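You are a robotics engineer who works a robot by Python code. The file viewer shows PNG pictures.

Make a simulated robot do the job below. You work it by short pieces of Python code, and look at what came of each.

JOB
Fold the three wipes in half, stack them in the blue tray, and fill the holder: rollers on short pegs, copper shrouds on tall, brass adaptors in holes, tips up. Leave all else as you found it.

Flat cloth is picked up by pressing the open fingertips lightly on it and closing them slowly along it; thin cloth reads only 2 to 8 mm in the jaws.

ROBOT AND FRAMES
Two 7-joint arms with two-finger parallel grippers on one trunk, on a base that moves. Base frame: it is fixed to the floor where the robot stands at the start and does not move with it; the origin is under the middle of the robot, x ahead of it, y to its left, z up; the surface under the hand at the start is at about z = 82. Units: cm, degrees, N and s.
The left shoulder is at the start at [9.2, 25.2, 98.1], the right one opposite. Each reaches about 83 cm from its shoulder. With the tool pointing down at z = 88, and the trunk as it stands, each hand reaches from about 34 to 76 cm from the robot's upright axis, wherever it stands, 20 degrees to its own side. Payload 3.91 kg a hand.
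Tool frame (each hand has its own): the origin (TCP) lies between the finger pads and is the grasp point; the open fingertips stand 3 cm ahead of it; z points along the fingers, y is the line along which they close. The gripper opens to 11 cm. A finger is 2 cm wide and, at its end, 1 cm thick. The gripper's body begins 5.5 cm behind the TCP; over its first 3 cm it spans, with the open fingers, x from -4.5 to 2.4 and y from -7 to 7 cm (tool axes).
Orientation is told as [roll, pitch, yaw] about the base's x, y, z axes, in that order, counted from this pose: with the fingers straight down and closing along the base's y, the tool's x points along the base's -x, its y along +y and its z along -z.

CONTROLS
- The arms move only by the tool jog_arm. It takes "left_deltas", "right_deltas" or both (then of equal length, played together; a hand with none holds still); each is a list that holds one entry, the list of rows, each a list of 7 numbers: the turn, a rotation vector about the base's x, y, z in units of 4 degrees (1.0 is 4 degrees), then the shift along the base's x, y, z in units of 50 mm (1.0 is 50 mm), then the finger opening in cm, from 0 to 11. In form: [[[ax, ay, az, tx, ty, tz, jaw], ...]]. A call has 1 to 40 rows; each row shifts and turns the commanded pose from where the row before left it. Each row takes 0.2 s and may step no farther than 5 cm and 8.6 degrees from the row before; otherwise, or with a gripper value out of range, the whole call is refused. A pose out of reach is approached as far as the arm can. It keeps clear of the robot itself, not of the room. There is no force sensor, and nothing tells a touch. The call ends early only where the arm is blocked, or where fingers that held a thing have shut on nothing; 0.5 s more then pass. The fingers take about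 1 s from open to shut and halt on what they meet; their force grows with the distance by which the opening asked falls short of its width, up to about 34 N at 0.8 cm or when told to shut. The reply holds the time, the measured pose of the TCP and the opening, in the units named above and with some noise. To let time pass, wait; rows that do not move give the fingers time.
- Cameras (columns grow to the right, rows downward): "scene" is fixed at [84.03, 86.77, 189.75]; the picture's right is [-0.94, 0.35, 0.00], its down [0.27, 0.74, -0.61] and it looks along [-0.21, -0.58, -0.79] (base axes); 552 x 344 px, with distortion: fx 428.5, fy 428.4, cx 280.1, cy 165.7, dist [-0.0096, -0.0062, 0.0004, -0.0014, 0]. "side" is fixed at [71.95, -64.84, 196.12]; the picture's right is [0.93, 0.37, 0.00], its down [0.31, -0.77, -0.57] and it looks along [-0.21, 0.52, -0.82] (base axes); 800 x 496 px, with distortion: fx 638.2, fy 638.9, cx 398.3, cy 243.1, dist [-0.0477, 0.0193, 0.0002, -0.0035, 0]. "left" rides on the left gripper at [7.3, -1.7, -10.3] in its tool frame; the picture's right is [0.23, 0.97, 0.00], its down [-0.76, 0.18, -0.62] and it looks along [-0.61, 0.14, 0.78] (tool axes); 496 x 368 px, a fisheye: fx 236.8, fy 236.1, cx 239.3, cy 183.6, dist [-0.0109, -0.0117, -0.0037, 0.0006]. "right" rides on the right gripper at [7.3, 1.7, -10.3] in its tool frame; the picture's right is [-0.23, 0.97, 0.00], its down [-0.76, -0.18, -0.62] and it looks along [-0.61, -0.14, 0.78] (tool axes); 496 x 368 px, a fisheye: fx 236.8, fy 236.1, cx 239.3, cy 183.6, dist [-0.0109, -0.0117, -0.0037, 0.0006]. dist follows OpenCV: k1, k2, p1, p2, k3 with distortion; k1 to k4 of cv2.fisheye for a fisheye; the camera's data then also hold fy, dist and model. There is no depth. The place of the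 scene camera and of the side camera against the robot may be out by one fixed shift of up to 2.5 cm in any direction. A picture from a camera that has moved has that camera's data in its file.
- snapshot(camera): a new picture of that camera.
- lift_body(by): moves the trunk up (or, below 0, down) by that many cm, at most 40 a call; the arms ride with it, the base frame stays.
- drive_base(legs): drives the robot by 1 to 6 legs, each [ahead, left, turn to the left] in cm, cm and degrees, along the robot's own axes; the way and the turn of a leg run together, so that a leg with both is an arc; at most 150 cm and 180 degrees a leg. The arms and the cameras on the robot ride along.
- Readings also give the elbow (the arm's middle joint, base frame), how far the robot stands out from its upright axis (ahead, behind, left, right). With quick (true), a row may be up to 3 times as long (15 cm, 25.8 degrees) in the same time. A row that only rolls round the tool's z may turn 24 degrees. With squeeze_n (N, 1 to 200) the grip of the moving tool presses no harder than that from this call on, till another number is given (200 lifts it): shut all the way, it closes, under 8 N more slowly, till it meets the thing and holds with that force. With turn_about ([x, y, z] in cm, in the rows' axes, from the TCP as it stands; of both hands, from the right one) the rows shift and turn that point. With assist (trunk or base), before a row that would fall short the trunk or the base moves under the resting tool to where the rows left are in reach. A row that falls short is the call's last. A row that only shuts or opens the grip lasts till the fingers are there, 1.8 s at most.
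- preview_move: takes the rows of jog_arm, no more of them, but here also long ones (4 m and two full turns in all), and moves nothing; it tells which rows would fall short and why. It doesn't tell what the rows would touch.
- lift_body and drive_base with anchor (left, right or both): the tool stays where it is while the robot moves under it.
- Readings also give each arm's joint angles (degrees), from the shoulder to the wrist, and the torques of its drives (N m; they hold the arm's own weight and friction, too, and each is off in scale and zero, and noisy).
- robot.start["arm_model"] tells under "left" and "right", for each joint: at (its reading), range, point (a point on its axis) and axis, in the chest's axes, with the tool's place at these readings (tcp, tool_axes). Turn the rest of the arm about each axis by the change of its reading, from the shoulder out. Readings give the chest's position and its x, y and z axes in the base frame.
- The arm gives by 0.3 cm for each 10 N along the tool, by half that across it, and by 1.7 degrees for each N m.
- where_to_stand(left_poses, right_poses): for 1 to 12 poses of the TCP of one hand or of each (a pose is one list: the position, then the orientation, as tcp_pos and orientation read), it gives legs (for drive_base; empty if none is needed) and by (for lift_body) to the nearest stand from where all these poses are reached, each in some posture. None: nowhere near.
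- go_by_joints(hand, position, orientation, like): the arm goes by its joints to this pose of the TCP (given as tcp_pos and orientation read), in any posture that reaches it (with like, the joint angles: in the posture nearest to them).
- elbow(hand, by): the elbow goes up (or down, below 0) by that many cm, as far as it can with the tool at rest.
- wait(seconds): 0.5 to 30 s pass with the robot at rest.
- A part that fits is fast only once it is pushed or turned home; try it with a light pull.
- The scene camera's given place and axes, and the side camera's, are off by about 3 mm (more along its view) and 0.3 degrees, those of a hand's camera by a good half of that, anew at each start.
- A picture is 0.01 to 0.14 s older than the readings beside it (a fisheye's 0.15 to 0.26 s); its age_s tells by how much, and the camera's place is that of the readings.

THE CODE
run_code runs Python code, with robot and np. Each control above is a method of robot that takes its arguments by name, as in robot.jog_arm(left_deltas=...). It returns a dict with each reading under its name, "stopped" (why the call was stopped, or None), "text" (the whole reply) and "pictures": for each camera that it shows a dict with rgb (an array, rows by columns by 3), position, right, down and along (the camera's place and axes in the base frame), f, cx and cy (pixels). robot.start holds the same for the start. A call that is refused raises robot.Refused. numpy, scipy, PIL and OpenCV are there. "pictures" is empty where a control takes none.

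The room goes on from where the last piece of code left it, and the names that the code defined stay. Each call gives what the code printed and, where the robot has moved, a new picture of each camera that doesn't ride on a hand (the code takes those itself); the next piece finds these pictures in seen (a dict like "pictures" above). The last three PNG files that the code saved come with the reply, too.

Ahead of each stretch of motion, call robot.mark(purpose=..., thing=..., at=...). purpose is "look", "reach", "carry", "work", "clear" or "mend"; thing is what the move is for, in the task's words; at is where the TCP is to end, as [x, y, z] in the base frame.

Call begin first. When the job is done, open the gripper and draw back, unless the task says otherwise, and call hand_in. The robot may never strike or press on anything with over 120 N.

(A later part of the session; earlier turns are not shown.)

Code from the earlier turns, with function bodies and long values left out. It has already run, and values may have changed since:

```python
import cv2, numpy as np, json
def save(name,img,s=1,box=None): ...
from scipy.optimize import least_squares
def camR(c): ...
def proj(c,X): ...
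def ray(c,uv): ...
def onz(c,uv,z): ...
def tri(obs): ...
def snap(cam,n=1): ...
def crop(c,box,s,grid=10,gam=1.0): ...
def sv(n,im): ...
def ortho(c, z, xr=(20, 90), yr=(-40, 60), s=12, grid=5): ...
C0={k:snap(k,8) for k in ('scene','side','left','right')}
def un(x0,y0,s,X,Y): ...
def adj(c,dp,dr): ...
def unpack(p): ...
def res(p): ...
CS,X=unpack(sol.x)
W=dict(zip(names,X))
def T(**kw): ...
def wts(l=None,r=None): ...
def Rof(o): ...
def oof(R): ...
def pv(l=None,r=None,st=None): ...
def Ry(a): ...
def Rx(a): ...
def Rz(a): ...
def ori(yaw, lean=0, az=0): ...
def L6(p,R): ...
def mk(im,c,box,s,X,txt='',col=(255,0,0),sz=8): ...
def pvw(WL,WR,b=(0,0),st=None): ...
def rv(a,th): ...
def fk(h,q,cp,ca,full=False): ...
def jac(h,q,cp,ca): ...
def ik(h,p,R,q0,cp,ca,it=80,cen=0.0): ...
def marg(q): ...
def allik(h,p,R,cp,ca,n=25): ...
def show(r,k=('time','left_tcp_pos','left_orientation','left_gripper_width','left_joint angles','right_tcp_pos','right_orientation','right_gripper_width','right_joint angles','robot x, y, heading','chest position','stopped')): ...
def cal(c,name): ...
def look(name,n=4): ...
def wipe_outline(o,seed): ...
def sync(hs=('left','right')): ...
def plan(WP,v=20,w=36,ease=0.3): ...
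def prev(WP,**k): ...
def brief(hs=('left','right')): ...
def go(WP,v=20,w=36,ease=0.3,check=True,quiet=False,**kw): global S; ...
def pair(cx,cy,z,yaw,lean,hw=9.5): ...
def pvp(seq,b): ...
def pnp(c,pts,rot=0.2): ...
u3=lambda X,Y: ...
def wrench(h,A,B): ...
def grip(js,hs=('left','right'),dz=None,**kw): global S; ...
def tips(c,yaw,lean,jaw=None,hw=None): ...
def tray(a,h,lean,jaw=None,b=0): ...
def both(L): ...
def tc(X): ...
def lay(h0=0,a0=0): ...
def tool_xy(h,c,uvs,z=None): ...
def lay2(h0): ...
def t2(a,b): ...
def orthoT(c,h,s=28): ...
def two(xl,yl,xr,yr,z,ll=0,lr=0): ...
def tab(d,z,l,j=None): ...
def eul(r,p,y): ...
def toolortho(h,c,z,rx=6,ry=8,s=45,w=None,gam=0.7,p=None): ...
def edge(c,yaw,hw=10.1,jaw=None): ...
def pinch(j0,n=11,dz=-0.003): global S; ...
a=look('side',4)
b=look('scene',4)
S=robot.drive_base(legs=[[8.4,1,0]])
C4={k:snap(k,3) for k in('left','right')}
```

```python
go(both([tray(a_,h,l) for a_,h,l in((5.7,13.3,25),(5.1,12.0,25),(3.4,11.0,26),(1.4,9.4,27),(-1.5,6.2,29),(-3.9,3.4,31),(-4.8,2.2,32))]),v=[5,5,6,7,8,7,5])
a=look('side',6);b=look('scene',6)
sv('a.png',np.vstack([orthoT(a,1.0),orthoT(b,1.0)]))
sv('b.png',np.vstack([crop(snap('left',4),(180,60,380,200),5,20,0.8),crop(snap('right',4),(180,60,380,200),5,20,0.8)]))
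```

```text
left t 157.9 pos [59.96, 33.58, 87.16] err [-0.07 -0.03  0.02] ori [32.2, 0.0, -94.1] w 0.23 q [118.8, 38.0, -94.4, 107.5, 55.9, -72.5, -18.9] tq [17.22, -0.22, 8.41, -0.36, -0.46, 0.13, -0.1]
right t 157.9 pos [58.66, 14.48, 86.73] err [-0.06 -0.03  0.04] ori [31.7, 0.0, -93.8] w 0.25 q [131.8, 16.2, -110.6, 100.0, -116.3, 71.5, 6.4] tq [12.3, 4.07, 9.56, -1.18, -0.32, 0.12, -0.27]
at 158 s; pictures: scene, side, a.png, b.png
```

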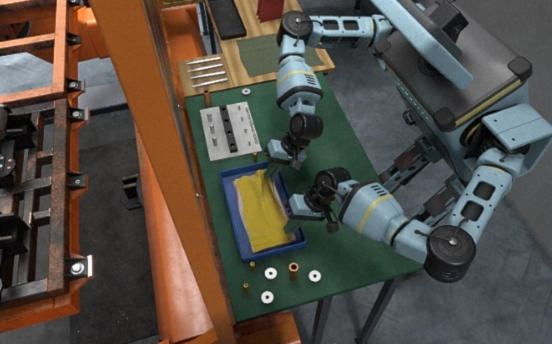

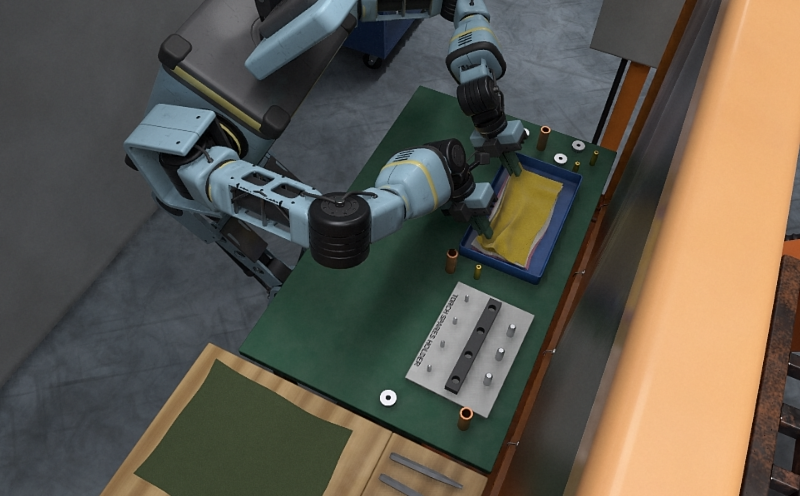

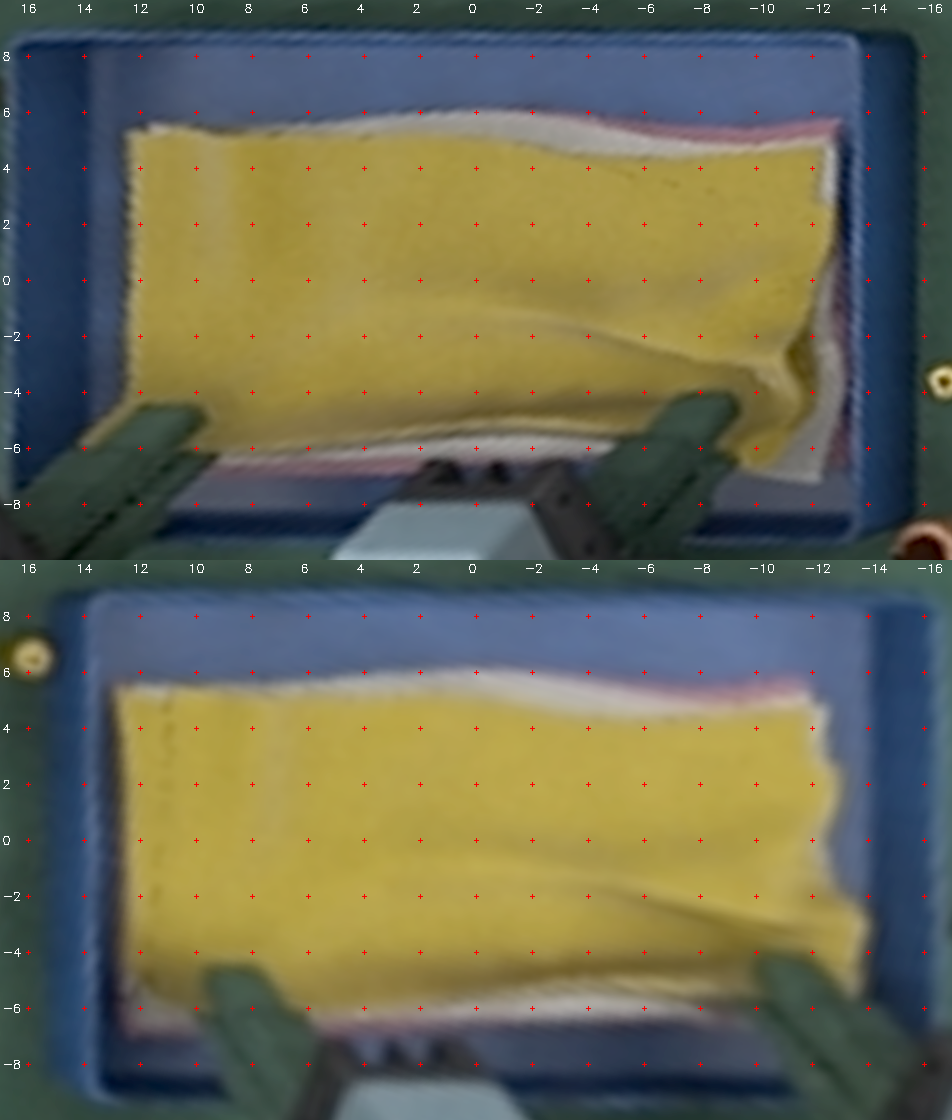

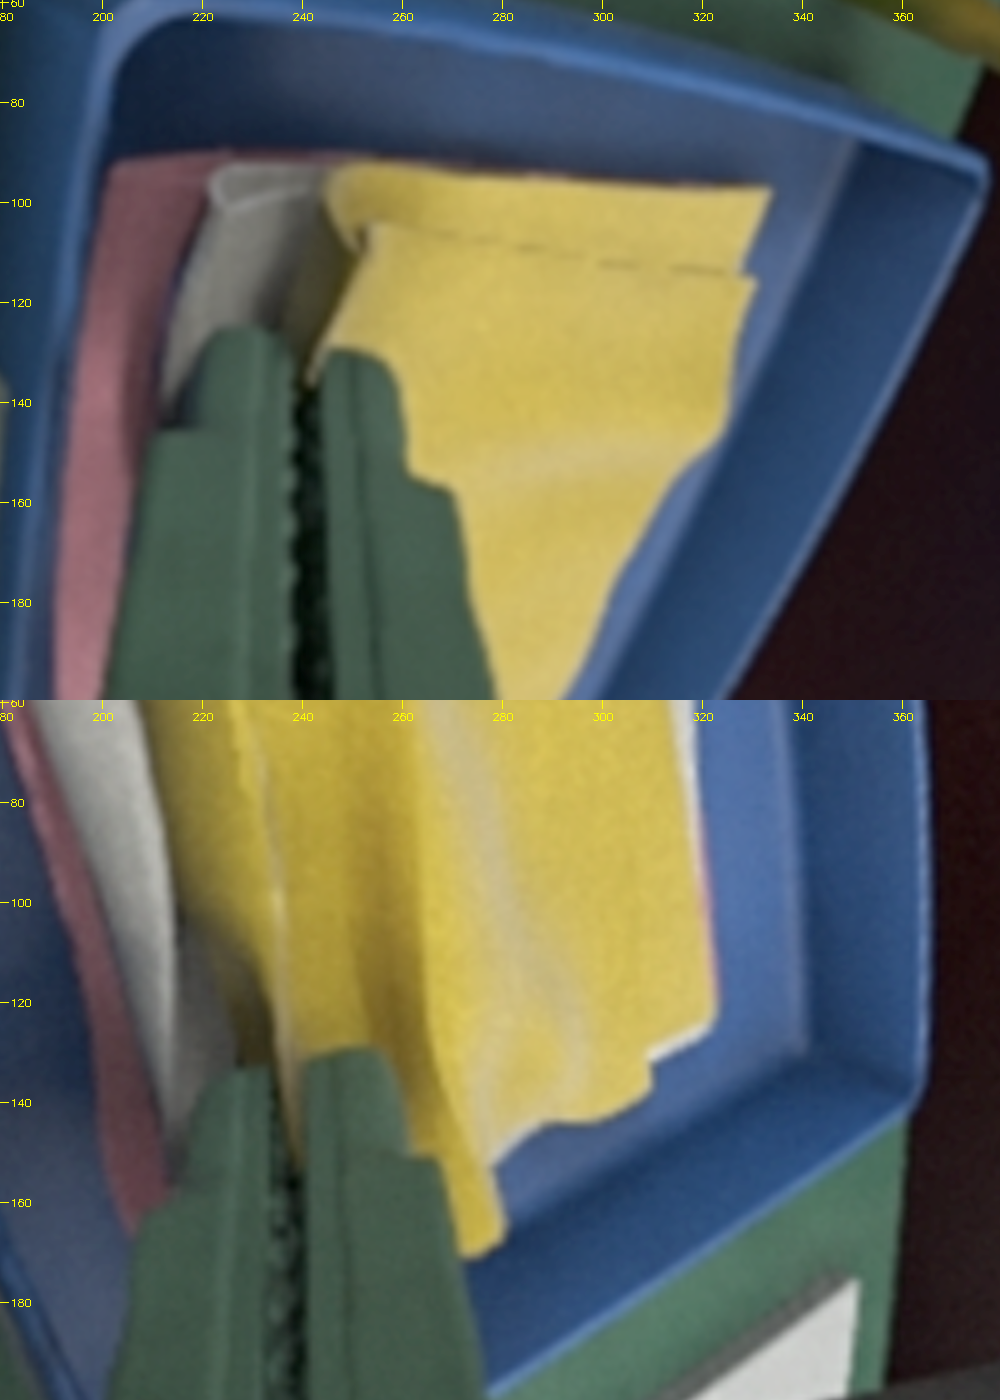

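```python
robot.mark(purpose='clear',thing='yellow wipe',at=[58.5,33.5,93])
go(both([tray(-4.95,2.1,32,0),tray(-4.9,2.3,32,1.1),tray(-4.8,2.7,32,1.9),tray(-5.0,4.8,30,2.4),tray(-6.8,8.2,22,3.0)]),v=[1,1,1.5,6,12])
a=look('side',6);b=look('scene',6)
sv('a.png',np.vstack([orthoT(a,1.2),orthoT(b,1.2)]))
sv('b.png',np.vstack([crop(snap('left',4),(130,0,430,220),4,20,0.8),crop(snap('right',4),(130,0,430,220),4,20,0.8)]))
```

```text
left t 160.2 pos [58.41, 33.63, 93.46] err [-0.09 -0.09  0.08] ori [22.0, -0.2, -94.1] w 3.02 q [124.9, 36.9, -88.7, 104.2, 74.1, -82.3, -26.4] tq [17.48, -0.67, 8.65, -0.85, -0.28, 0.27, -0.11]
right t 160.2 pos [57.12, 14.65, 93.04] err [-0.07  0.03  0.11] ori [21.9, -0.1, -93.8] w 2.9 q [136.3, 17.4, -103.2, 97.2, -99.0, 77.5, -4.2] tq [12.49, 4.57, 10.47, -1.64, 0.03, 0.12, -0.38]
at 160 s; pictures: scene, side, a.png, b.png
```

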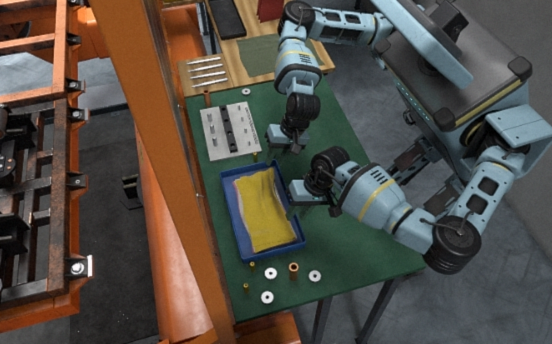

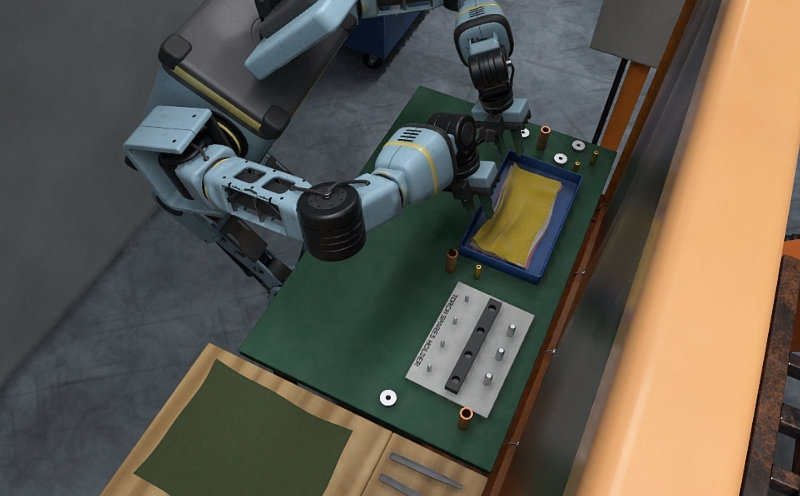

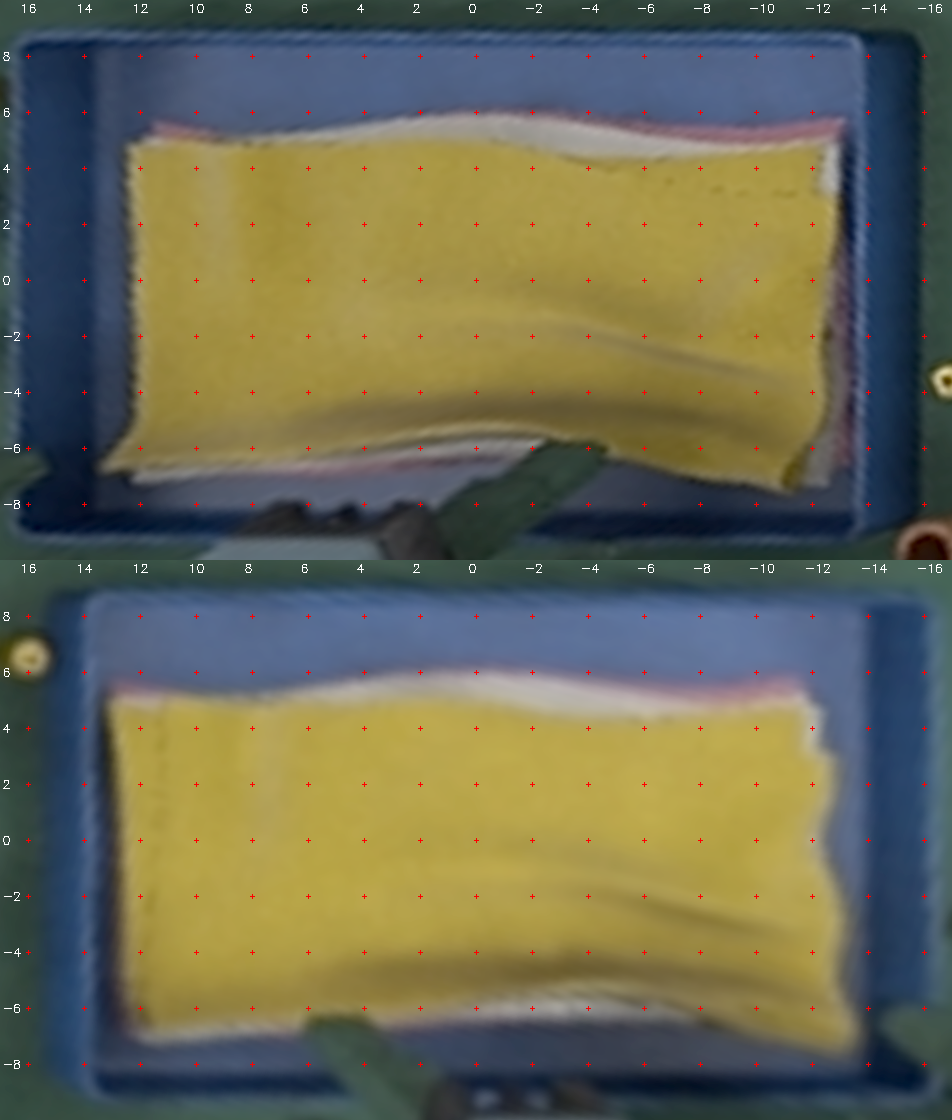

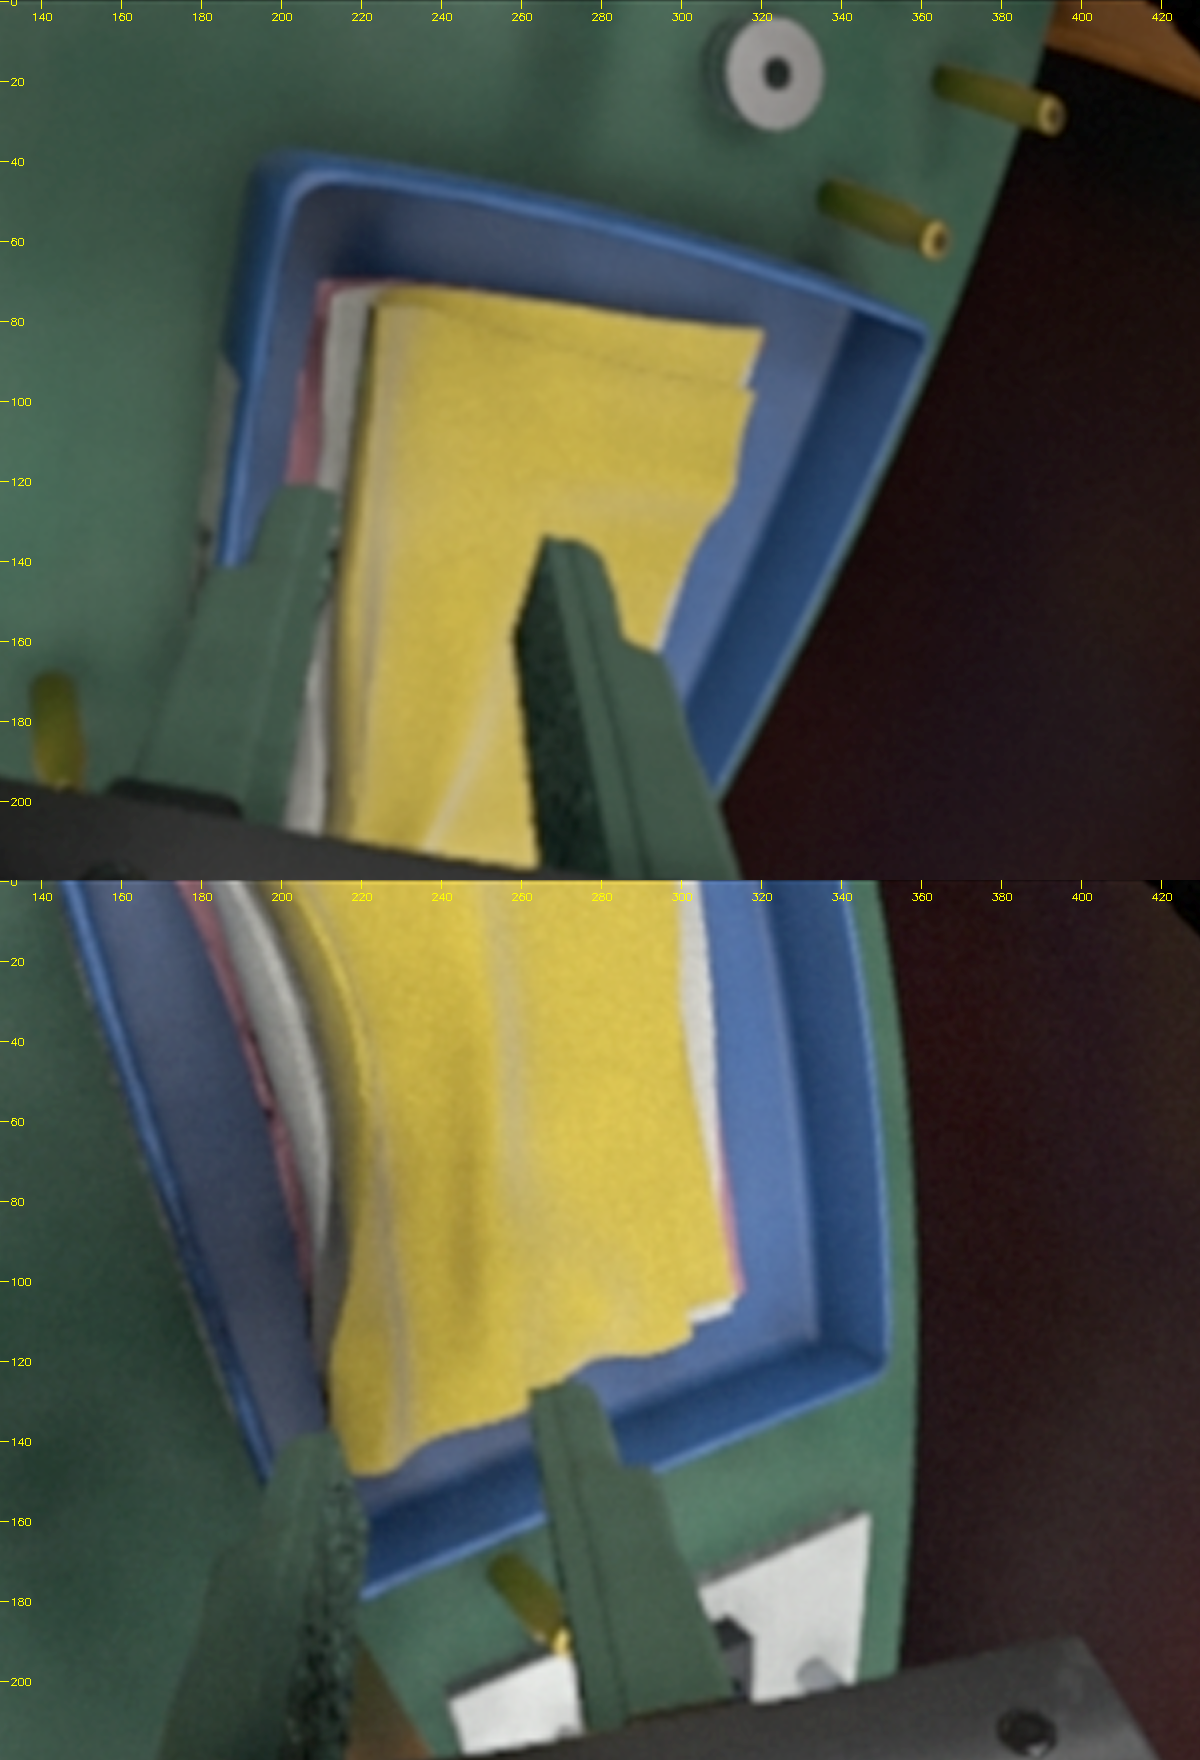

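```python
def pv_stand(h,poses,stand):
    cur=S['robot x, y, heading']; Rr=Rz(cur[2]-stand[2])
    L=[[*(Rr@(np.array(p,float)-[stand[0],stand[1],0])+[cur[0],cur[1],0]),Rr@R] for p,R in poses]
    return pv(L if h=='left' else None,L if h=='right' else None,S)
def chest_at(stand):
    cur=S['robot x, y, heading']; Rr=Rz(stand[2]-cur[2])
    return Rr@(np.array(S['chest position'])-[cur[0],cur[1],0])+[stand[0],stand[1],0],np.array(S['chest axes'])@Rr.T
PICK={'ro1':85.2,'ro2':85.2,'ro3':85.2,'shL':88.3,'adC':87,'adD':87,'adA':87,'shM':88.3,'adB':87,'roR':85.2,'shR':88.3,'s1':86,'s4':86,'h1':88,'h4':88,'t1':89,'t3':89}
for stand in([1.2,18,-25],[1,12,-30],[1,10,-35],[1,6,-35],[0.5,3,-40],[0.5,0,-35]):
    cp,ca=chest_at(stand); out=[]
    for n,z in PICK.items():
        q,e,el=ik('left',np.array([*W[n][:2],z+3]),ori(-10),[125,20,-90,70,90,-85,70],cp,ca,40,0.2)
        out.append(f"{n}:{q[3]:.0f}/{q[1]:.0f}"+('X' if e>0.1 else ''))
    print(stand,' '.join(out))
print(wts([L6([76.9,45,87],ori(-10,10,-10)),L6([72.6,48.6,85],ori(-10)),L6([70.2,-16.2,93],ori(-10)),L6([59.4,-18,86],ori(-10))]))
print(wts([L6([76.9,45,87],ori(-10,10,-10)),L6([72.6,48.6,85],ori(-10)),L6([68.7,-25,89],ori(-30,10,-30)),L6([54.4,-25.9,85],ori(-30))]))
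print(wts([L6([68.7,-25,89],ori(-30)),L6([54.4,-25.9,85],ori(-30))]))
```

```text
[1.2, 18, -25] ro1:110/91 ro2:85/72 ro3:73/71 shL:98/82 adC:73/63 adD:59/60 adA:121/62 shM:91/27 adB:78/25 roR:3/-23X shR:2/-23X s1:63/13 s4:2/-23X h1:41/5 h4:2/-23X t1:2/-13X t3:2/-20X
[1, 12, -30] ro1:107/105 ro2:85/85 ro3:71/83 shL:97/95 adC:75/77 adD:59/73 adA:128/82 shM:106/45 adB:94/44 roR:3/-23X shR:2/-18X s1:84/33 s4:41/-1 h1:68/28 h4:2/-16X t1:39/14 t3:2/-12X
[1, 10, -35] ro1:107/115 ro2:86/95 ro3:71/93 shL:97/106 adC:77/87 adD:60/83 adA:132/95 shM:114/57 adB:102/55 roR:43/-2 shR:2/-11X s1:94/45 s4:61/15 h1:80/41 h4:39/8 t1:57/30 t3:7/-3X
[1, 6, -35] ro1:101/117 ro2:82/98 ro3:64/93 shL:92/108 adC:73/89 adD:54/83 adA:131/102 shM:118/64 adB:106/62 roR:60/8 shR:2/-9X s1:99/51 s4:72/23 h1:86/48 h4:55/18 t1:66/38 t3:40/16
[0.5, 3, -40] ro1:96/125 ro2:78/106 ro3:57/100 shL:88/116 adC:70/97 adD:47/90 adA:131/116 shM:124/78 adB:112/76 roR:77/23 shR:34/14 s1:107/65 s4:85/37 h1:94/61 h4:71/33 t1:76/52 t3:59/33
[0.5, 0, -35] ro1:91/118 ro2:72/98 ro3:49/91 shL:82/109 adC:63/90 adD:36/80 adA:128/111 shM:122/74 adB:110/72 roR:77/20 shR:31/9 s1:105/61 s4:85/33 h1:92/57 h4:70/30 t1:74/47 t3:57/29
legs: [[0.0, 0.0, -60.0]]
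by: 0.0
legs: [[0.0, -7.5, 0.0], [0.0, 0.0, -60.0]]
by: 0.0
legs: [[0.0, -22.5, 0.0], [0.0, 0.0, -60.0]]
by: 0.0
at 160 s; pictures: scene, side
```

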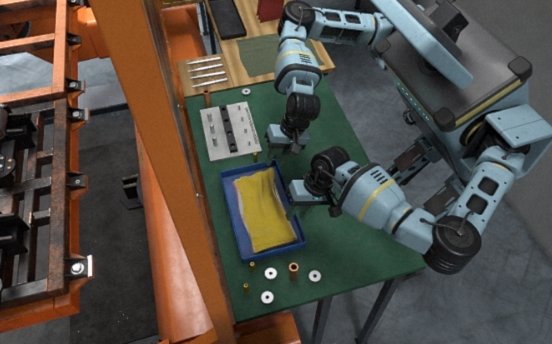

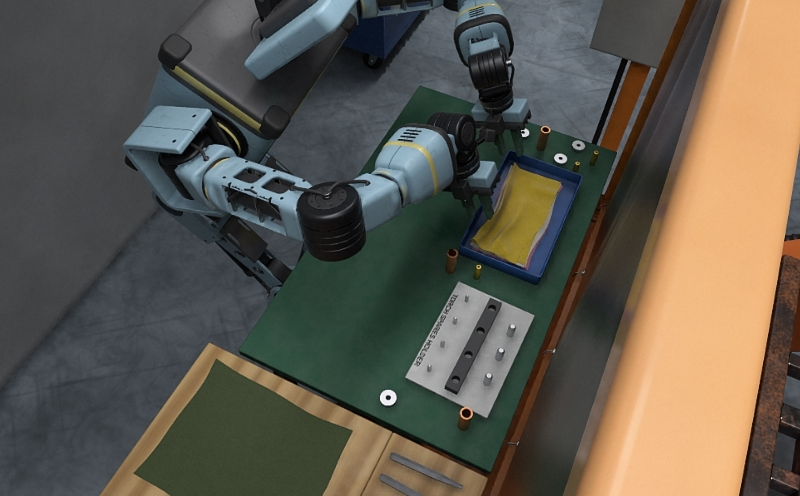

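```python
print(tri([(CS['side'],np.array([256,296])),(CS['scene'],np.array([392,180]))]),tri([(CS['side'],np.array([303,214])),(CS['scene'],np.array([424,226]))]))
def trip(a,b,za,zb,ya,yb,ln=0):
    A=W[a];B=W[b];Ra=ori(ya,ln,ya);Rb=ori(yb,ln,yb)
    return [([A[0],A[1],za+7],Ra),([A[0],A[1],za],Ra),([A[0],A[1],za+8],Ra),([B[0],B[1],zb+7],Rb),([B[0],B[1],zb],Rb),([B[0],B[1],zb+7],Rb)]
for stand in([0.5,3,-40],[0.5,1,-42],[0.5,5,-35]):
    print(stand)
    for grp in ([('ro1','s1',85.2,86,0,-10),('ro2','s2',85.2,86,0,-10),('ro3','s3',85.2,86,0,-10)],[('shL','t1',88.3,89.2,0,-10),('adC','h1',87,88,0,-10,10),('adD','h2',87,88,0,-10,10)],[('adA','h3',87,88,-10,-10),('adB','h4',87,88,-10,-10),('shM','t2',88.3,89.2,-10,-10)],[('roR','s4',85.2,86,-30,-30),('shR','t3',88.3,89.2,-30,-30,10)]):
        L=[([62,30,96],ori(-30))]
        for g in grp: L+=trip(*g)
        print('  ',grp[0][0],pv_stand('left',L,stand))
```

```text
(array([ 1.11,  2.85, 39.14]), [array([-2.4, -1.7]), array([-1.8,  0.8])]) (array([ 3.43, 29.64, 45.07]), [array([-1.3, -1. ]), array([-1.2,  0.5])])
[0.5, 3, -40]
   ro1 REF row 17 goes too far
   shL every row is in reach
   adA every row is in reach
   roR every row is in reach
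[0.5, 1, -42]
   ro1 REF row 17 goes too far
   shL REF row 19 goes too far
   adA every row is in reach
   roR every row is in reach
[0.5, 5, -35]
   ro1 REF row 17 goes too far
   shL every row is in reach
   adA every row is in reach
   roR every row is in reach
at 160 s; pictures: scene, side
```

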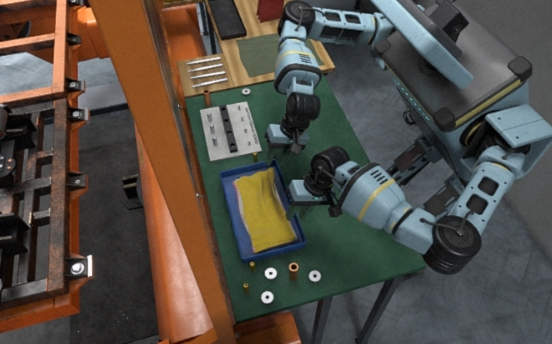

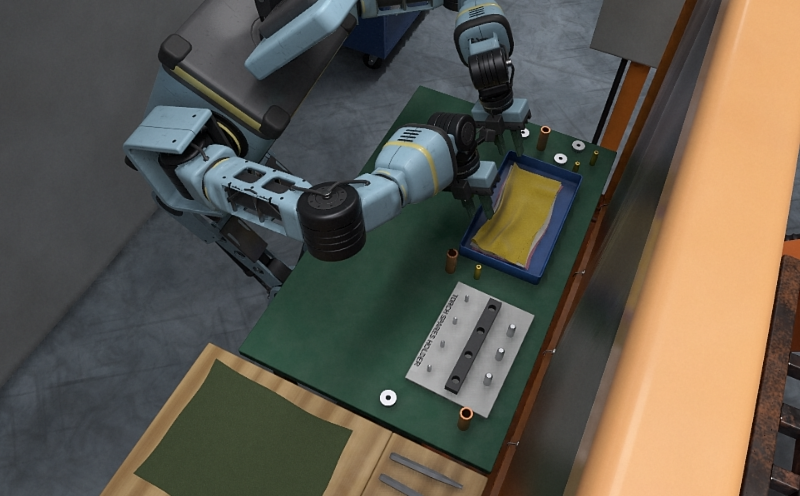

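```python
stand=[0.5,3,-40]
L=[([58,28,96],ori(-15))]
print(pv_stand('left',L+trip('roR','s4',85.2,86,-15,-15)+trip('ro1','s3',85.2,86,0,-15),stand),'|',pv_stand('left',L+trip('ro2','s2',85.2,86,0,-15)+trip('ro3','s1',85.2,86,0,-15),stand),'|',pv_stand('left',L+trip('adC','h2',87,88,-85,-15)+trip('shR','t3',88.3,89.2,-15,-15,10),stand))
robot.mark(purpose='reach',thing='roller',at=[54.4,-25.9,85.2])
ok=go({'left':[([58.4,30.8,96.5],eul(0.3,0,25),4.8)],'right':[([46.5,-3.4,98.5],eul(0,0,-70),3.0)]},w=42)
if ok:
    cur=S['robot x, y, heading']; th=np.radians(stand[2]-cur[2]); D=(Rz(-cur[2])@np.array([stand[0]-cur[0],stand[1]-cur[1],0]))[:2]
    M=np.array([[np.sin(th),-(1-np.cos(th))],[1-np.cos(th),np.sin(th)]])/th; al=np.linalg.solve(M,D); print(al)
    S=robot.drive_base(legs=[[float(al[0]),float(al[1]),float(np.degrees(th))]]); sync(); brief(); print(S['robot x, y, heading'])
    CL=snap('left',4); sv('a.png',crop(CL,(0,0,496,260),3,50))
```

```text
every row is in reach | every row is in reach | every row is in reach
left t 163.8 pos [58.31, 30.73, 96.62] err [-0.09 -0.07  0.12] ori [0.5, 0.0, 25.0] w 4.8 q [125.1, 24.1, -82.1, 82.1, 92.1, -100.3, 82.8] tq [20.06, 0.59, 8.16, -0.27, -0.1, 0.11, -0.05]
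right t 163.8 pos [46.42, -3.33, 98.5] err [-0.08  0.07  0.  ] ori [0.2, 0.0, -69.8] w 2.9 q [143.4, 49.8, -99.2, 116.5, -74.0, 90.6, -43.8] tq [10.02, 1.36, 9.83, -1.84, 0.34, 0.12, -0.19]
[  4.44 -14.67]
left t 166.2 pos [51.8, -24.66, 96.61] err [0. 0. 0.] ori [0.5, -0.1, -16.1] w 4.8 q [125.1, 24.1, -82.1, 82.1, 92.0, -100.3, 82.7] tq [19.63, 0.35, 8.19, -0.21, 0.0, 0.12, -0.09]
right t 166.2 pos [20.45, -42.52, 98.49] err [0. 0. 0.] ori [0.2, 0.0, -110.9] w 2.9 q [143.4, 49.8, -99.2, 116.5, -74.0, 90.6, -43.8] tq [10.05, 0.7, 9.68, -2.18, 0.28, 0.2, -0.21]
[0.48, 3.32, -40.7]
at 166 s; pictures: scene, side, a.png
```

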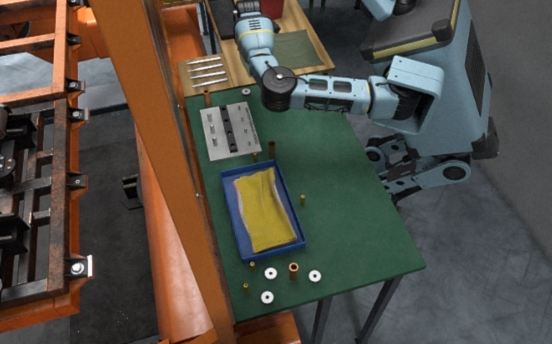

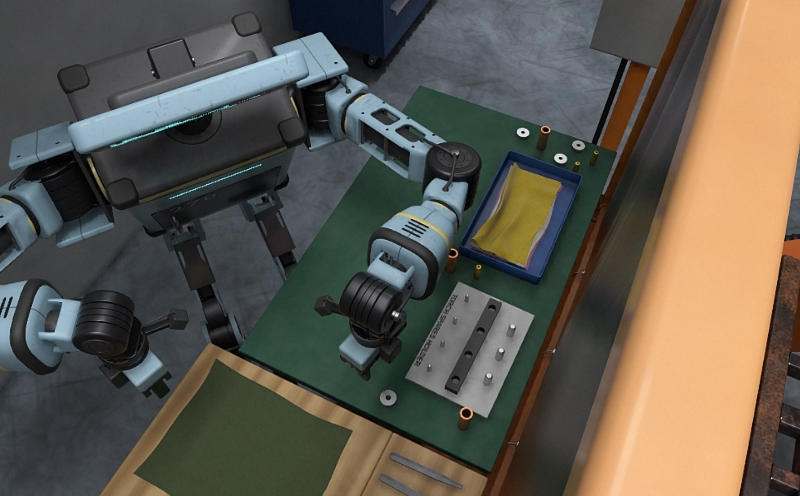

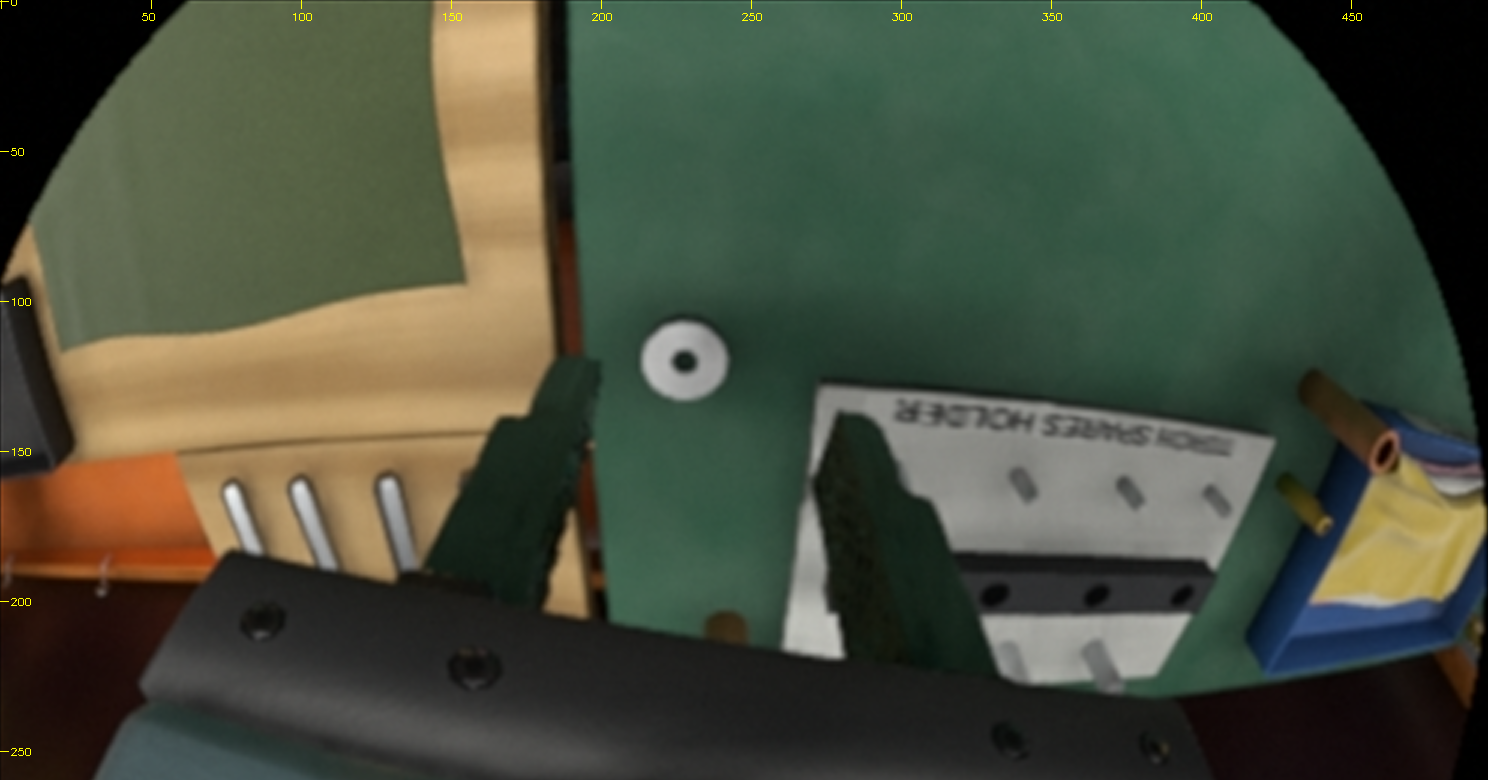

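```python
from scipy.ndimage import map_coordinates, gaussian_filter
def hold(c,h='left'):
    c=dict(c);c['p']=np.array(S[h+'_tcp_pos']);c['R']=Rof(S[h+'_orientation']);c['w']=S[h+'_gripper_width'];return c
def hsnap(n=5): return hold(snap('left',n))
def gmask(c,extra=()):
    m=np.ones(c['rgb'].shape[:2],np.uint8)
    if 'p' not in c: return m
    cv2.fillPoly(m,[np.array([(40,368),(44,226),(75,180),(130,191),(185,201),(277,216),(333,223),(392,230),(408,260),(432,330),(432,368)])],0)
    for sg in(1,-1):
        for t,z0,z1 in((1.15,0,3.1),(1.9,-5.5,1.3)):
            B=np.array([[x,sg*(c['w']/2+y),z] for x in(-1.15,1.15) for y in(-0.15,t) for z in np.linspace(z0,z1,4)])
            cv2.fillConvexPoly(m,cv2.convexHull(proj(c,c['p']+B@c['R'].T).round().astype(np.int32)),0)
    for B in extra: cv2.fillConvexPoly(m,cv2.convexHull(proj(c,B).round().astype(np.int32)),0)
    yy,xx=np.mgrid[:368,:496]; m[np.hypot(xx-239.3,yy-183.6)>243]=0
    return cv2.erode(m,np.ones((5,5),np.uint8))
def circ(C,r,n=24,a0=0,a1=360,Rm=np.eye(3)):
    t=np.radians(a0+(a1-a0)*(np.arange(n)+.5)/n)
    return np.array(C)+r*np.c_[np.cos(t),np.sin(t),0*t]@Rm.T, np.c_[-np.sin(t),np.cos(t),0*t]@Rm.T
def seg(A,B,n=12):
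    A=np.array(A,float);B=np.array(B,float);t=np.linspace(0.06,0.94,n)[:,None]
    return A+(B-A)*t,np.tile((B-A)/np.linalg.norm(B-A),(n,1))
def sil(c,C,r,z0,z1,n=5):
    d=np.array(c['position'][:2])-np.array(C[:2]);D=np.linalg.norm(d);a=np.arctan2(d[1],d[0]);b=np.arccos(min(r/D,1))
    return cat([seg([C[0]+r*np.cos(a+s*b),C[1]+r*np.sin(a+s*b),z0],[C[0]+r*np.cos(a+s*b),C[1]+r*np.sin(a+s*b),z1],n) for s in(1,-1)])
def azim(c,C): d=np.array(c['position'][:2])-np.array(C[:2]);return np.degrees(np.arctan2(d[1],d[0]))
def cat(L): return np.vstack([l[0] for l in L]),np.vstack([l[1] for l in L])
def measure(c,X,Tg,rng_,mask,thr=3):
    if '_f' not in c: c['_f']=gaussian_filter(c['rgb'].astype(float),(0.5,0.5,0))
    uv=proj(c,X);t=proj(c,X+0.02*Tg)-uv;t/=np.linalg.norm(t,axis=1)[:,None]+1e-12;n=np.c_[-t[:,1],t[:,0]]
    s=np.arange(-rng_-0.5,rng_+0.51,0.125);pr=0
    for o in(-0.7,0,0.7):
        Q=uv[:,None]+s[None,:,None]*n[:,None]+o*t[:,None]
        pr=pr+np.stack([map_coordinates(c['_f'][...,k],[Q[...,1],Q[...,0]],order=3,mode='nearest') for k in range(3)],-1)/3
    g=np.linalg.norm(pr[:,8:]-pr[:,:-8],axis=2)/1.7;ss=s[4:-4]
    k=np.argmax(g*np.exp(-0.5*(ss/(rng_*1.0))**2)*((g>=np.roll(g,1,1))&(g>=np.roll(g,-1,1))),1);gm=g[np.arange(len(k)),k]
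    ui=np.round(uv).astype(int);H,Wd=mask.shape
    ok=(ui[:,0]>2)&(ui[:,0]<Wd-3)&(ui[:,1]>2)&(ui[:,1]<H-3)&(k>0)&(k<len(ss)-1)&(gm>thr)
    ok&=mask[np.clip(ui[:,1],0,H-1),np.clip(ui[:,0],0,Wd-1)]>0
    return uv+ss[k][:,None]*n,n,ok,gm
def efit(model,p0,sig,masks,ranges=(4,2.5,1.5,1.5),thr=3):
    """model(p)-> list of (cam,X,T); sig: prior sigmas"""
    p=np.array(p0,float);sig=np.array(sig,float);cache=[{} for _ in masks]
    for rg in ranges:
        M=[]
        for (c,X,Tg),m,ch in zip(model(p),masks,cache):
            c=dict(c); c.update(ch); M.append(measure(c,X,Tg,rg,m,thr)); ch['_f']=c['_f']
        def f(p):
            r=[(((proj(c,X)-q)*n).sum(1)/0.35)[ok] for (c,X,_),(q,n,ok,g) in zip(model(p),M)]
            r=np.concatenate(r); r=np.sign(r)*np.sqrt(2*np.log1p(r*r/2)*1.0+1e-12)
            return np.r_[r,(p-p0)/sig]
        s=least_squares(f,p,x_scale=sig,diff_step=None,max_nfev=30);p=s.x
    sd=np.sqrt(np.diag(np.linalg.pinv(s.jac.T@s.jac)))
    rms=[(int(ok.sum()),round(float(np.median(np.abs(((proj(c,X)-q)*n).sum(1)[ok]))),2) if ok.any() else None) for (c,X,_),(q,n,ok,g) in zip(model(p),M)]
    return p,sd,rms,M
def overlay(c,X,ok,box,s,gam=0.75,col=(255,0,0)):
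    im=crop(c,box,s,20,gam)
    for uv,o in zip(proj(c,X),ok):
        cv2.circle(im,(int(round((uv[0]-box[0])*s+(s-1)/2)),int(round((uv[1]-box[1])*s+(s-1)/2))),1,col if o else (0,120,255),-1)
    return im
HN=['x','y','yaw','pitch','as','at','a0','a1','hb','zp','wb','lb','zb','rh','rs','zs','rt','zt']
H=dict(x=65.61,y=-10.15,yaw=-6.0,pitch=5.6,a0=-8.65,a1=8.08,hb=11.77,zp=82.85,wb=1.25,lb=10.5,zb=84.5,rh=0.8,rs=0.35,zs=84.9,rt=0.65,zt=86.33);H['as']=-5.33;H['at']=5.25
def hp(H,a,b,z): return np.array([H['x'],H['y'],z])+Rz(H['yaw'])@np.array([a,b,0])
def site(n,H_=None):
    H_=H_ or H;i=int(n[1])
    return {'s':hp(H_,H_['as'],(2.5-i)*H_['pitch'],H_['zp']),'h':hp(H_,0,(2.5-i)*H_['pitch'],H_['zb']),'t':hp(H_,H_['at'],(2-i)*H_['pitch'],H_['zp'])}[n[0]]
def holder_edges(c,H,skip=()):
    L=[];P4=[hp(H,a,b,H['zp']) for a,b in((H['a0'],H['hb']),(H['a0'],-H['hb']),(H['a1'],-H['hb']),(H['a1'],H['hb']))]
    for i in range(4): L.append(seg(P4[i],P4[(i+1)%4],22))
    cl=Rz(-H['yaw'])@(c['position']-hp(H,0,0,0));w,l=H['wb'],H['lb']
    for sa in(1,-1): L.append(seg(hp(H,sa*w,l,0)+[0,0,H['zp'] if sa*c.get('ca',cl[0])>w else H['zb']],hp(H,sa*w,-l,0)+[0,0,H['zp'] if sa*c.get('ca',cl[0])>w else H['zb']],22))
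    for sb in(1,-1): L.append(seg(hp(H,w,sb*l,H['zp'] if sb*cl[1]>l else H['zb']),hp(H,-w,sb*l,H['zp'] if sb*cl[1]>l else H['zb']),4))
    for i in range(1,5):
        if f'h{i}' not in skip: L.append(circ(site(f'h{i}',H),H['rh'],14))
        if f's{i}' not in skip:
            C=site(f's{i}',H);a=azim(c,C);L+=[sil(c,C,H['rs'],H['zp']+0.2,H['zs']-0.45,4),circ(C,H['rs'],3,a-60,a+60)]
        if i<4 and f't{i}' not in skip:
            C=site(f't{i}',H);a=azim(c,C);L+=[sil(c,C,H['rt'],H['zp']+0.2,H['zt']-0.6,6),circ(C,H['rt'],5,a-70,a+70)]
    return cat(L)
CL=hold(CL)
side0=cal(C0['side'],'side');scene0=cal(C0['scene'],'scene')
def mod(p):
    Hh=dict(zip(HN,p[:18]));out=[]
    for c in(side0,adj(scene0,p[18:21],[0,0,0]),adj(CL,p[21:24],p[24:27])): out.append((c,*holder_edges(c,Hh)))
    return out
x0=pnp(CL,[(W['roR'],u3(684,361)),(W['plNR'],u3(819,385)),(W['plNL'],u3(1275,437)),(W['h3'],u3(994,595)),(W['h2'],u3(1097,595)),(W['h1'],u3(1184,595))]);print(x0)
p0=np.r_[[H[k] for k in HN],0,0,0,x0[0]]
sg=np.r_[.2,.2,.5,.05,.2,.2,.2,.2,.2,.03,.2,.4,.1,.1,.1,.001,.1,.001,.1,.1,.1,.3,.3,.3,.4,.4,.4]
p,sd,rms,M=efit(mod,p0,sg,[gmask(side0),gmask(scene0),gmask(CL)],(2.5,1.5,1.5))
print(dict(zip(HN,p[:18].round(3))),p[18:],rms)
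o=mod(p)
sv('a.png',np.hstack([overlay(o[0][0],o[0][1],M[0][2],(400,275,540,425),5),overlay(o[2][0],o[2][1],M[2][2],(260,100,430,250),5)]))
```

```text
(array([ 0.08,  0.13, -0.3 ,  0.12,  0.05, -0.28]), array([-0.28,  0.08,  0.42, -0.57,  0.5 ,  0.73,  0.17, -0.31, -0.07,  0.01, -0.9 ,  0.16]))
{'x': np.float64(65.626), 'y': np.float64(-10.137), 'yaw': np.float64(-5.99), 'pitch': np.float64(5.597), 'as': np.float64(-5.4), 'at': np.float64(5.208), 'a0': np.float64(-8.782), 'a1': np.float64(7.96), 'hb': np.float64(11.777), 'zp': np.float64(82.862), 'wb': np.float64(1.267), 'lb': np.float64(10.355), 'zb': np.float64(84.442), 'rh': np.float64(0.707), 'rs': np.float64(0.385), 'zs': np.float64(84.9), 'rt': np.float64(0.7), 'zt': np.float64(86.33)} [-0.03  0.05 -0.12  0.22  0.03 -0.48  0.55  0.32 -0.28] [(288, 0.13), (276, 0.12), (155, 0.13)]
at 166 s; pictures: a.png
```

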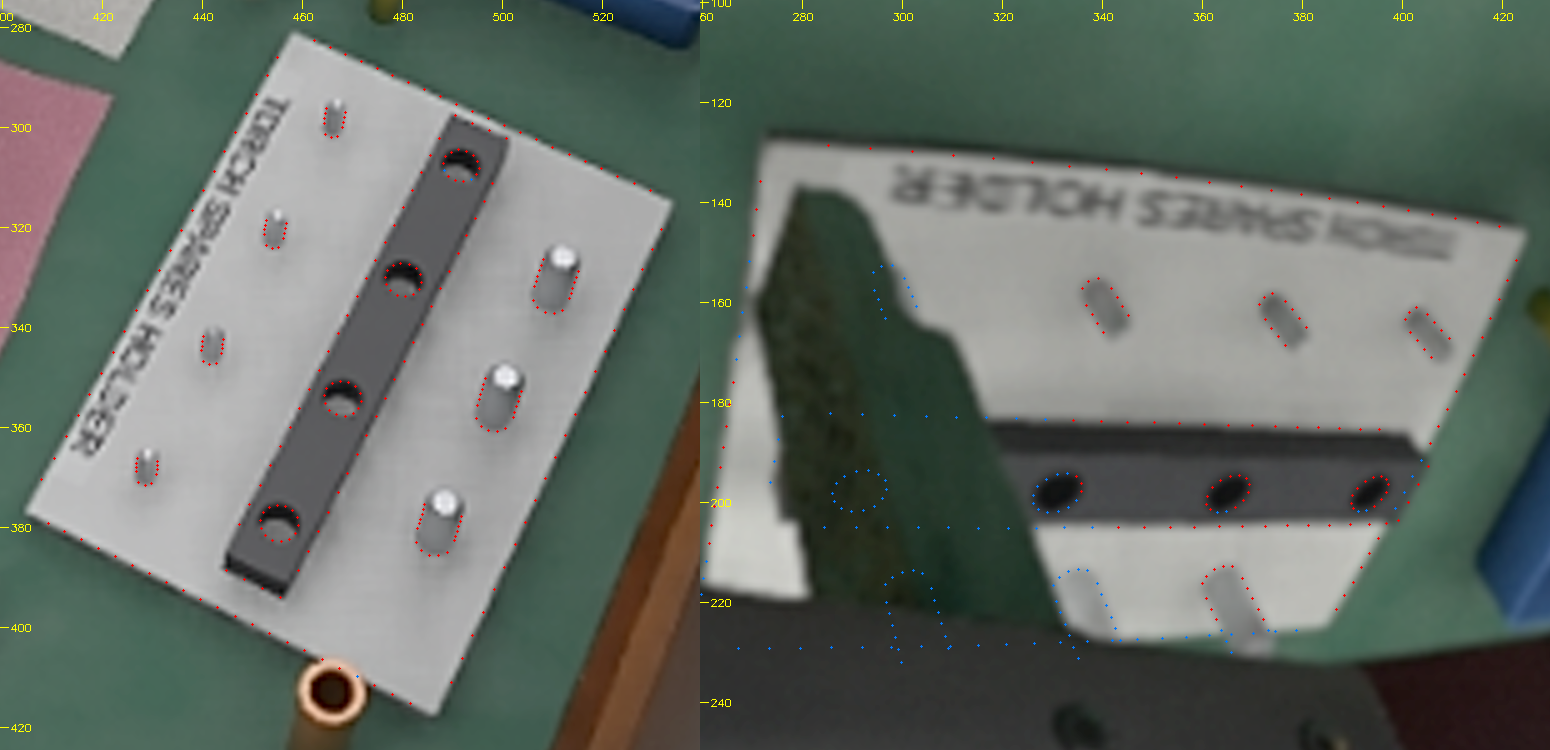

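```python
H=dict(zip(HN,[float(v) for v in p[:18]]))
def roller_edges(c,C,R=1.65,r=0.48): return cat([circ(C,R,32),circ(C,r,12)])
def tube_edges(c,C,R,r,z0,z1,top=True,base=True,Rt=None):
    a=azim(c,C);L=[sil(c,C,R,z0+0.2,z1-0.2,8)]
    if base: L.append(circ([C[0],C[1],z0],R,6,a-70,a+70))
    return L
for n in('roR','ro1','ro2','ro3'):
    q,sd,rms,M=efit(lambda p:[(c,*roller_edges(c,p[:3],p[3],p[4])) for c in(side0,scene0)],np.r_[W[n],1.65,0.48],[.2,.2,.2,.2,.2],[gmask(side0),gmask(scene0)],(2,1.5));print(n,q,rms)
for n in('shR','shM','shL'):
    q,sd,rms,M=efit(lambda p:[(c,*cat([circ(p[:3],p[3],20),circ(p[:3],p[4],16),sil(c,p[:3],p[5],82.6,87,8)])) for c in(side0,scene0)],np.r_[W[n],1.15,0.8,1.15],[.2,.2,.2,.2,.2,.2],[gmask(side0),gmask(scene0)],(1.2,1.2));print(n,q,rms)
for n in('adA','adB','adC','adD'):
    q,sd,rms,M=efit(lambda p:[(c,*cat([sil(c,[p[0],p[1]],p[2],83,85.2,8)])) for c in(side0,scene0)],np.r_[W[n][:2],0.62],[.2,.2,.2],[gmask(side0),gmask(scene0)],(1.2,1.2));print(n,q,rms)
def fing(c):
    L=[]
    for sg in(1,-1):
        y=sg*c['w']/2
        L+=[seg([-1,y,-1],[-1,y,2.5],12),seg([1,y+sg*0.1,3],[1,y+sg*0.6,3],3)]
    X,Tg=cat(L);return c['p']+X@c['R'].T,Tg@c['R'].T
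m=np.ones((368,496),np.uint8);m[200:]=0
q,sd,rms,M=efit(lambda p:[(adj(CL,CL['R']@np.array([p[0],p[1],0]),[0,0,0]),*fing(dict(CL,w=p[2])))],[0,0.2,4.8],[.3,.3,.3],[m],(4,2,2));print(q,rms)
c2=adj(CL,CL['R']@np.array([q[0],q[1],0]),[0,0,0])
sv('a.png',overlay(c2,fing(dict(CL,w=q[2]))[0],M[0][2],(160,95,320,215),6))
```

```text
roR [ 54.37 -25.86  83.18   1.51   0.44] [(44, 0.03), (44, 0.11)]
ro1 [59.12 47.64 83.21  1.53  0.4 ] [(44, 0.03), (44, 0.1)]
ro2 [69.61 42.91 83.2   1.53  0.39] [(44, 0.12), (44, 0.11)]
ro3 [72.6  48.64 83.21  1.53  0.38] [(44, 0.02), (44, 0.02)]
shR [ 68.72 -25.09  87.99   1.1    0.77   1.09] [(44, 0.08), (44, 0.26)]
shM [55.51  5.07 88.13  1.15  0.71  1.11] [(44, 0.13), (42, 0.18)]
shL [64.34 45.47 88.22  1.16  0.69  1.04] [(47, 0.09), (51, 0.11)]
adA [53.37 25.4   0.68] [(16, 0.16), (16, 0.07)]
adB [61.15  5.06  0.57] [(14, 0.11), (16, 0.33)]
adC [73.6  39.93  0.61] [(16, 0.19), (16, 0.35)]
adD [76.92 44.93  0.65] [(16, 0.13), (14, 0.17)]
[-0.22  0.15  4.85] [(24, 0.19)]
at 166 s; pictures: a.png
```

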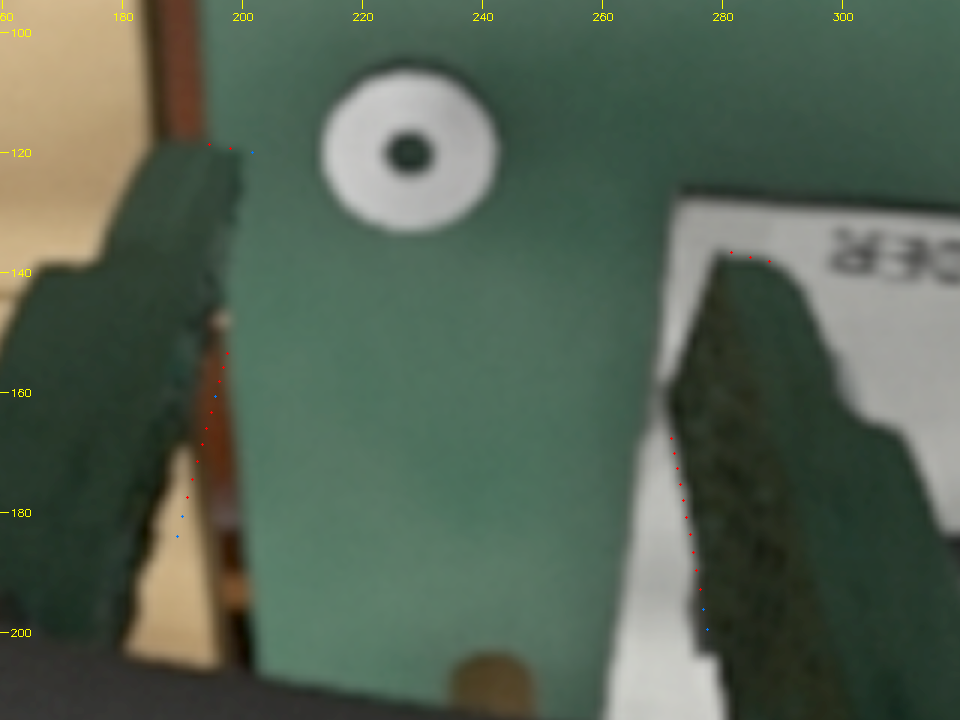

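```python
obs=np.array([(200,119.5),(278.5,136.2),(270.5,160),(195.5,145)])
def f(p):
    c=adj(CL,CL['R']@np.array([p[0],p[1],0]),[0,0,0]);w=p[2]/2;hx=p[3]
    return (proj(c,CL['p']+np.array([[hx,-w,3],[hx,w,3],[-hx,w,3],[-hx,-w,3]])@CL['R'].T)-obs).ravel()
s_=least_squares(f,[0,0,4.8,1]);print(s_.x,s_.fun)
print('cam in tool',(CL['position']-CL['p'])@CL['R'])
CLa=adj(CL,p[21:24],p[24:27])
q,sd,rms,M=efit(lambda q:[(CLa,*roller_edges(CLa,[q[0],q[1],83.19],q[2],q[3]))],np.r_[W['roR'][:2],1.55,0.45],[.3,.3,.2,.2],[gmask(CL)],(3,1.5));print(q,rms)
```

```text
[-0.29  0.29  5.04  0.92] [-0.25  0.16  0.29 -0.12 -0.22 -0.27  0.2   0.21]
cam in tool [  7.23  -1.75 -10.33]
[ 54.33 -25.75   1.51   0.42] [(44, 0.04)]
at 166 s; pictures: none, as the robot has not moved
```

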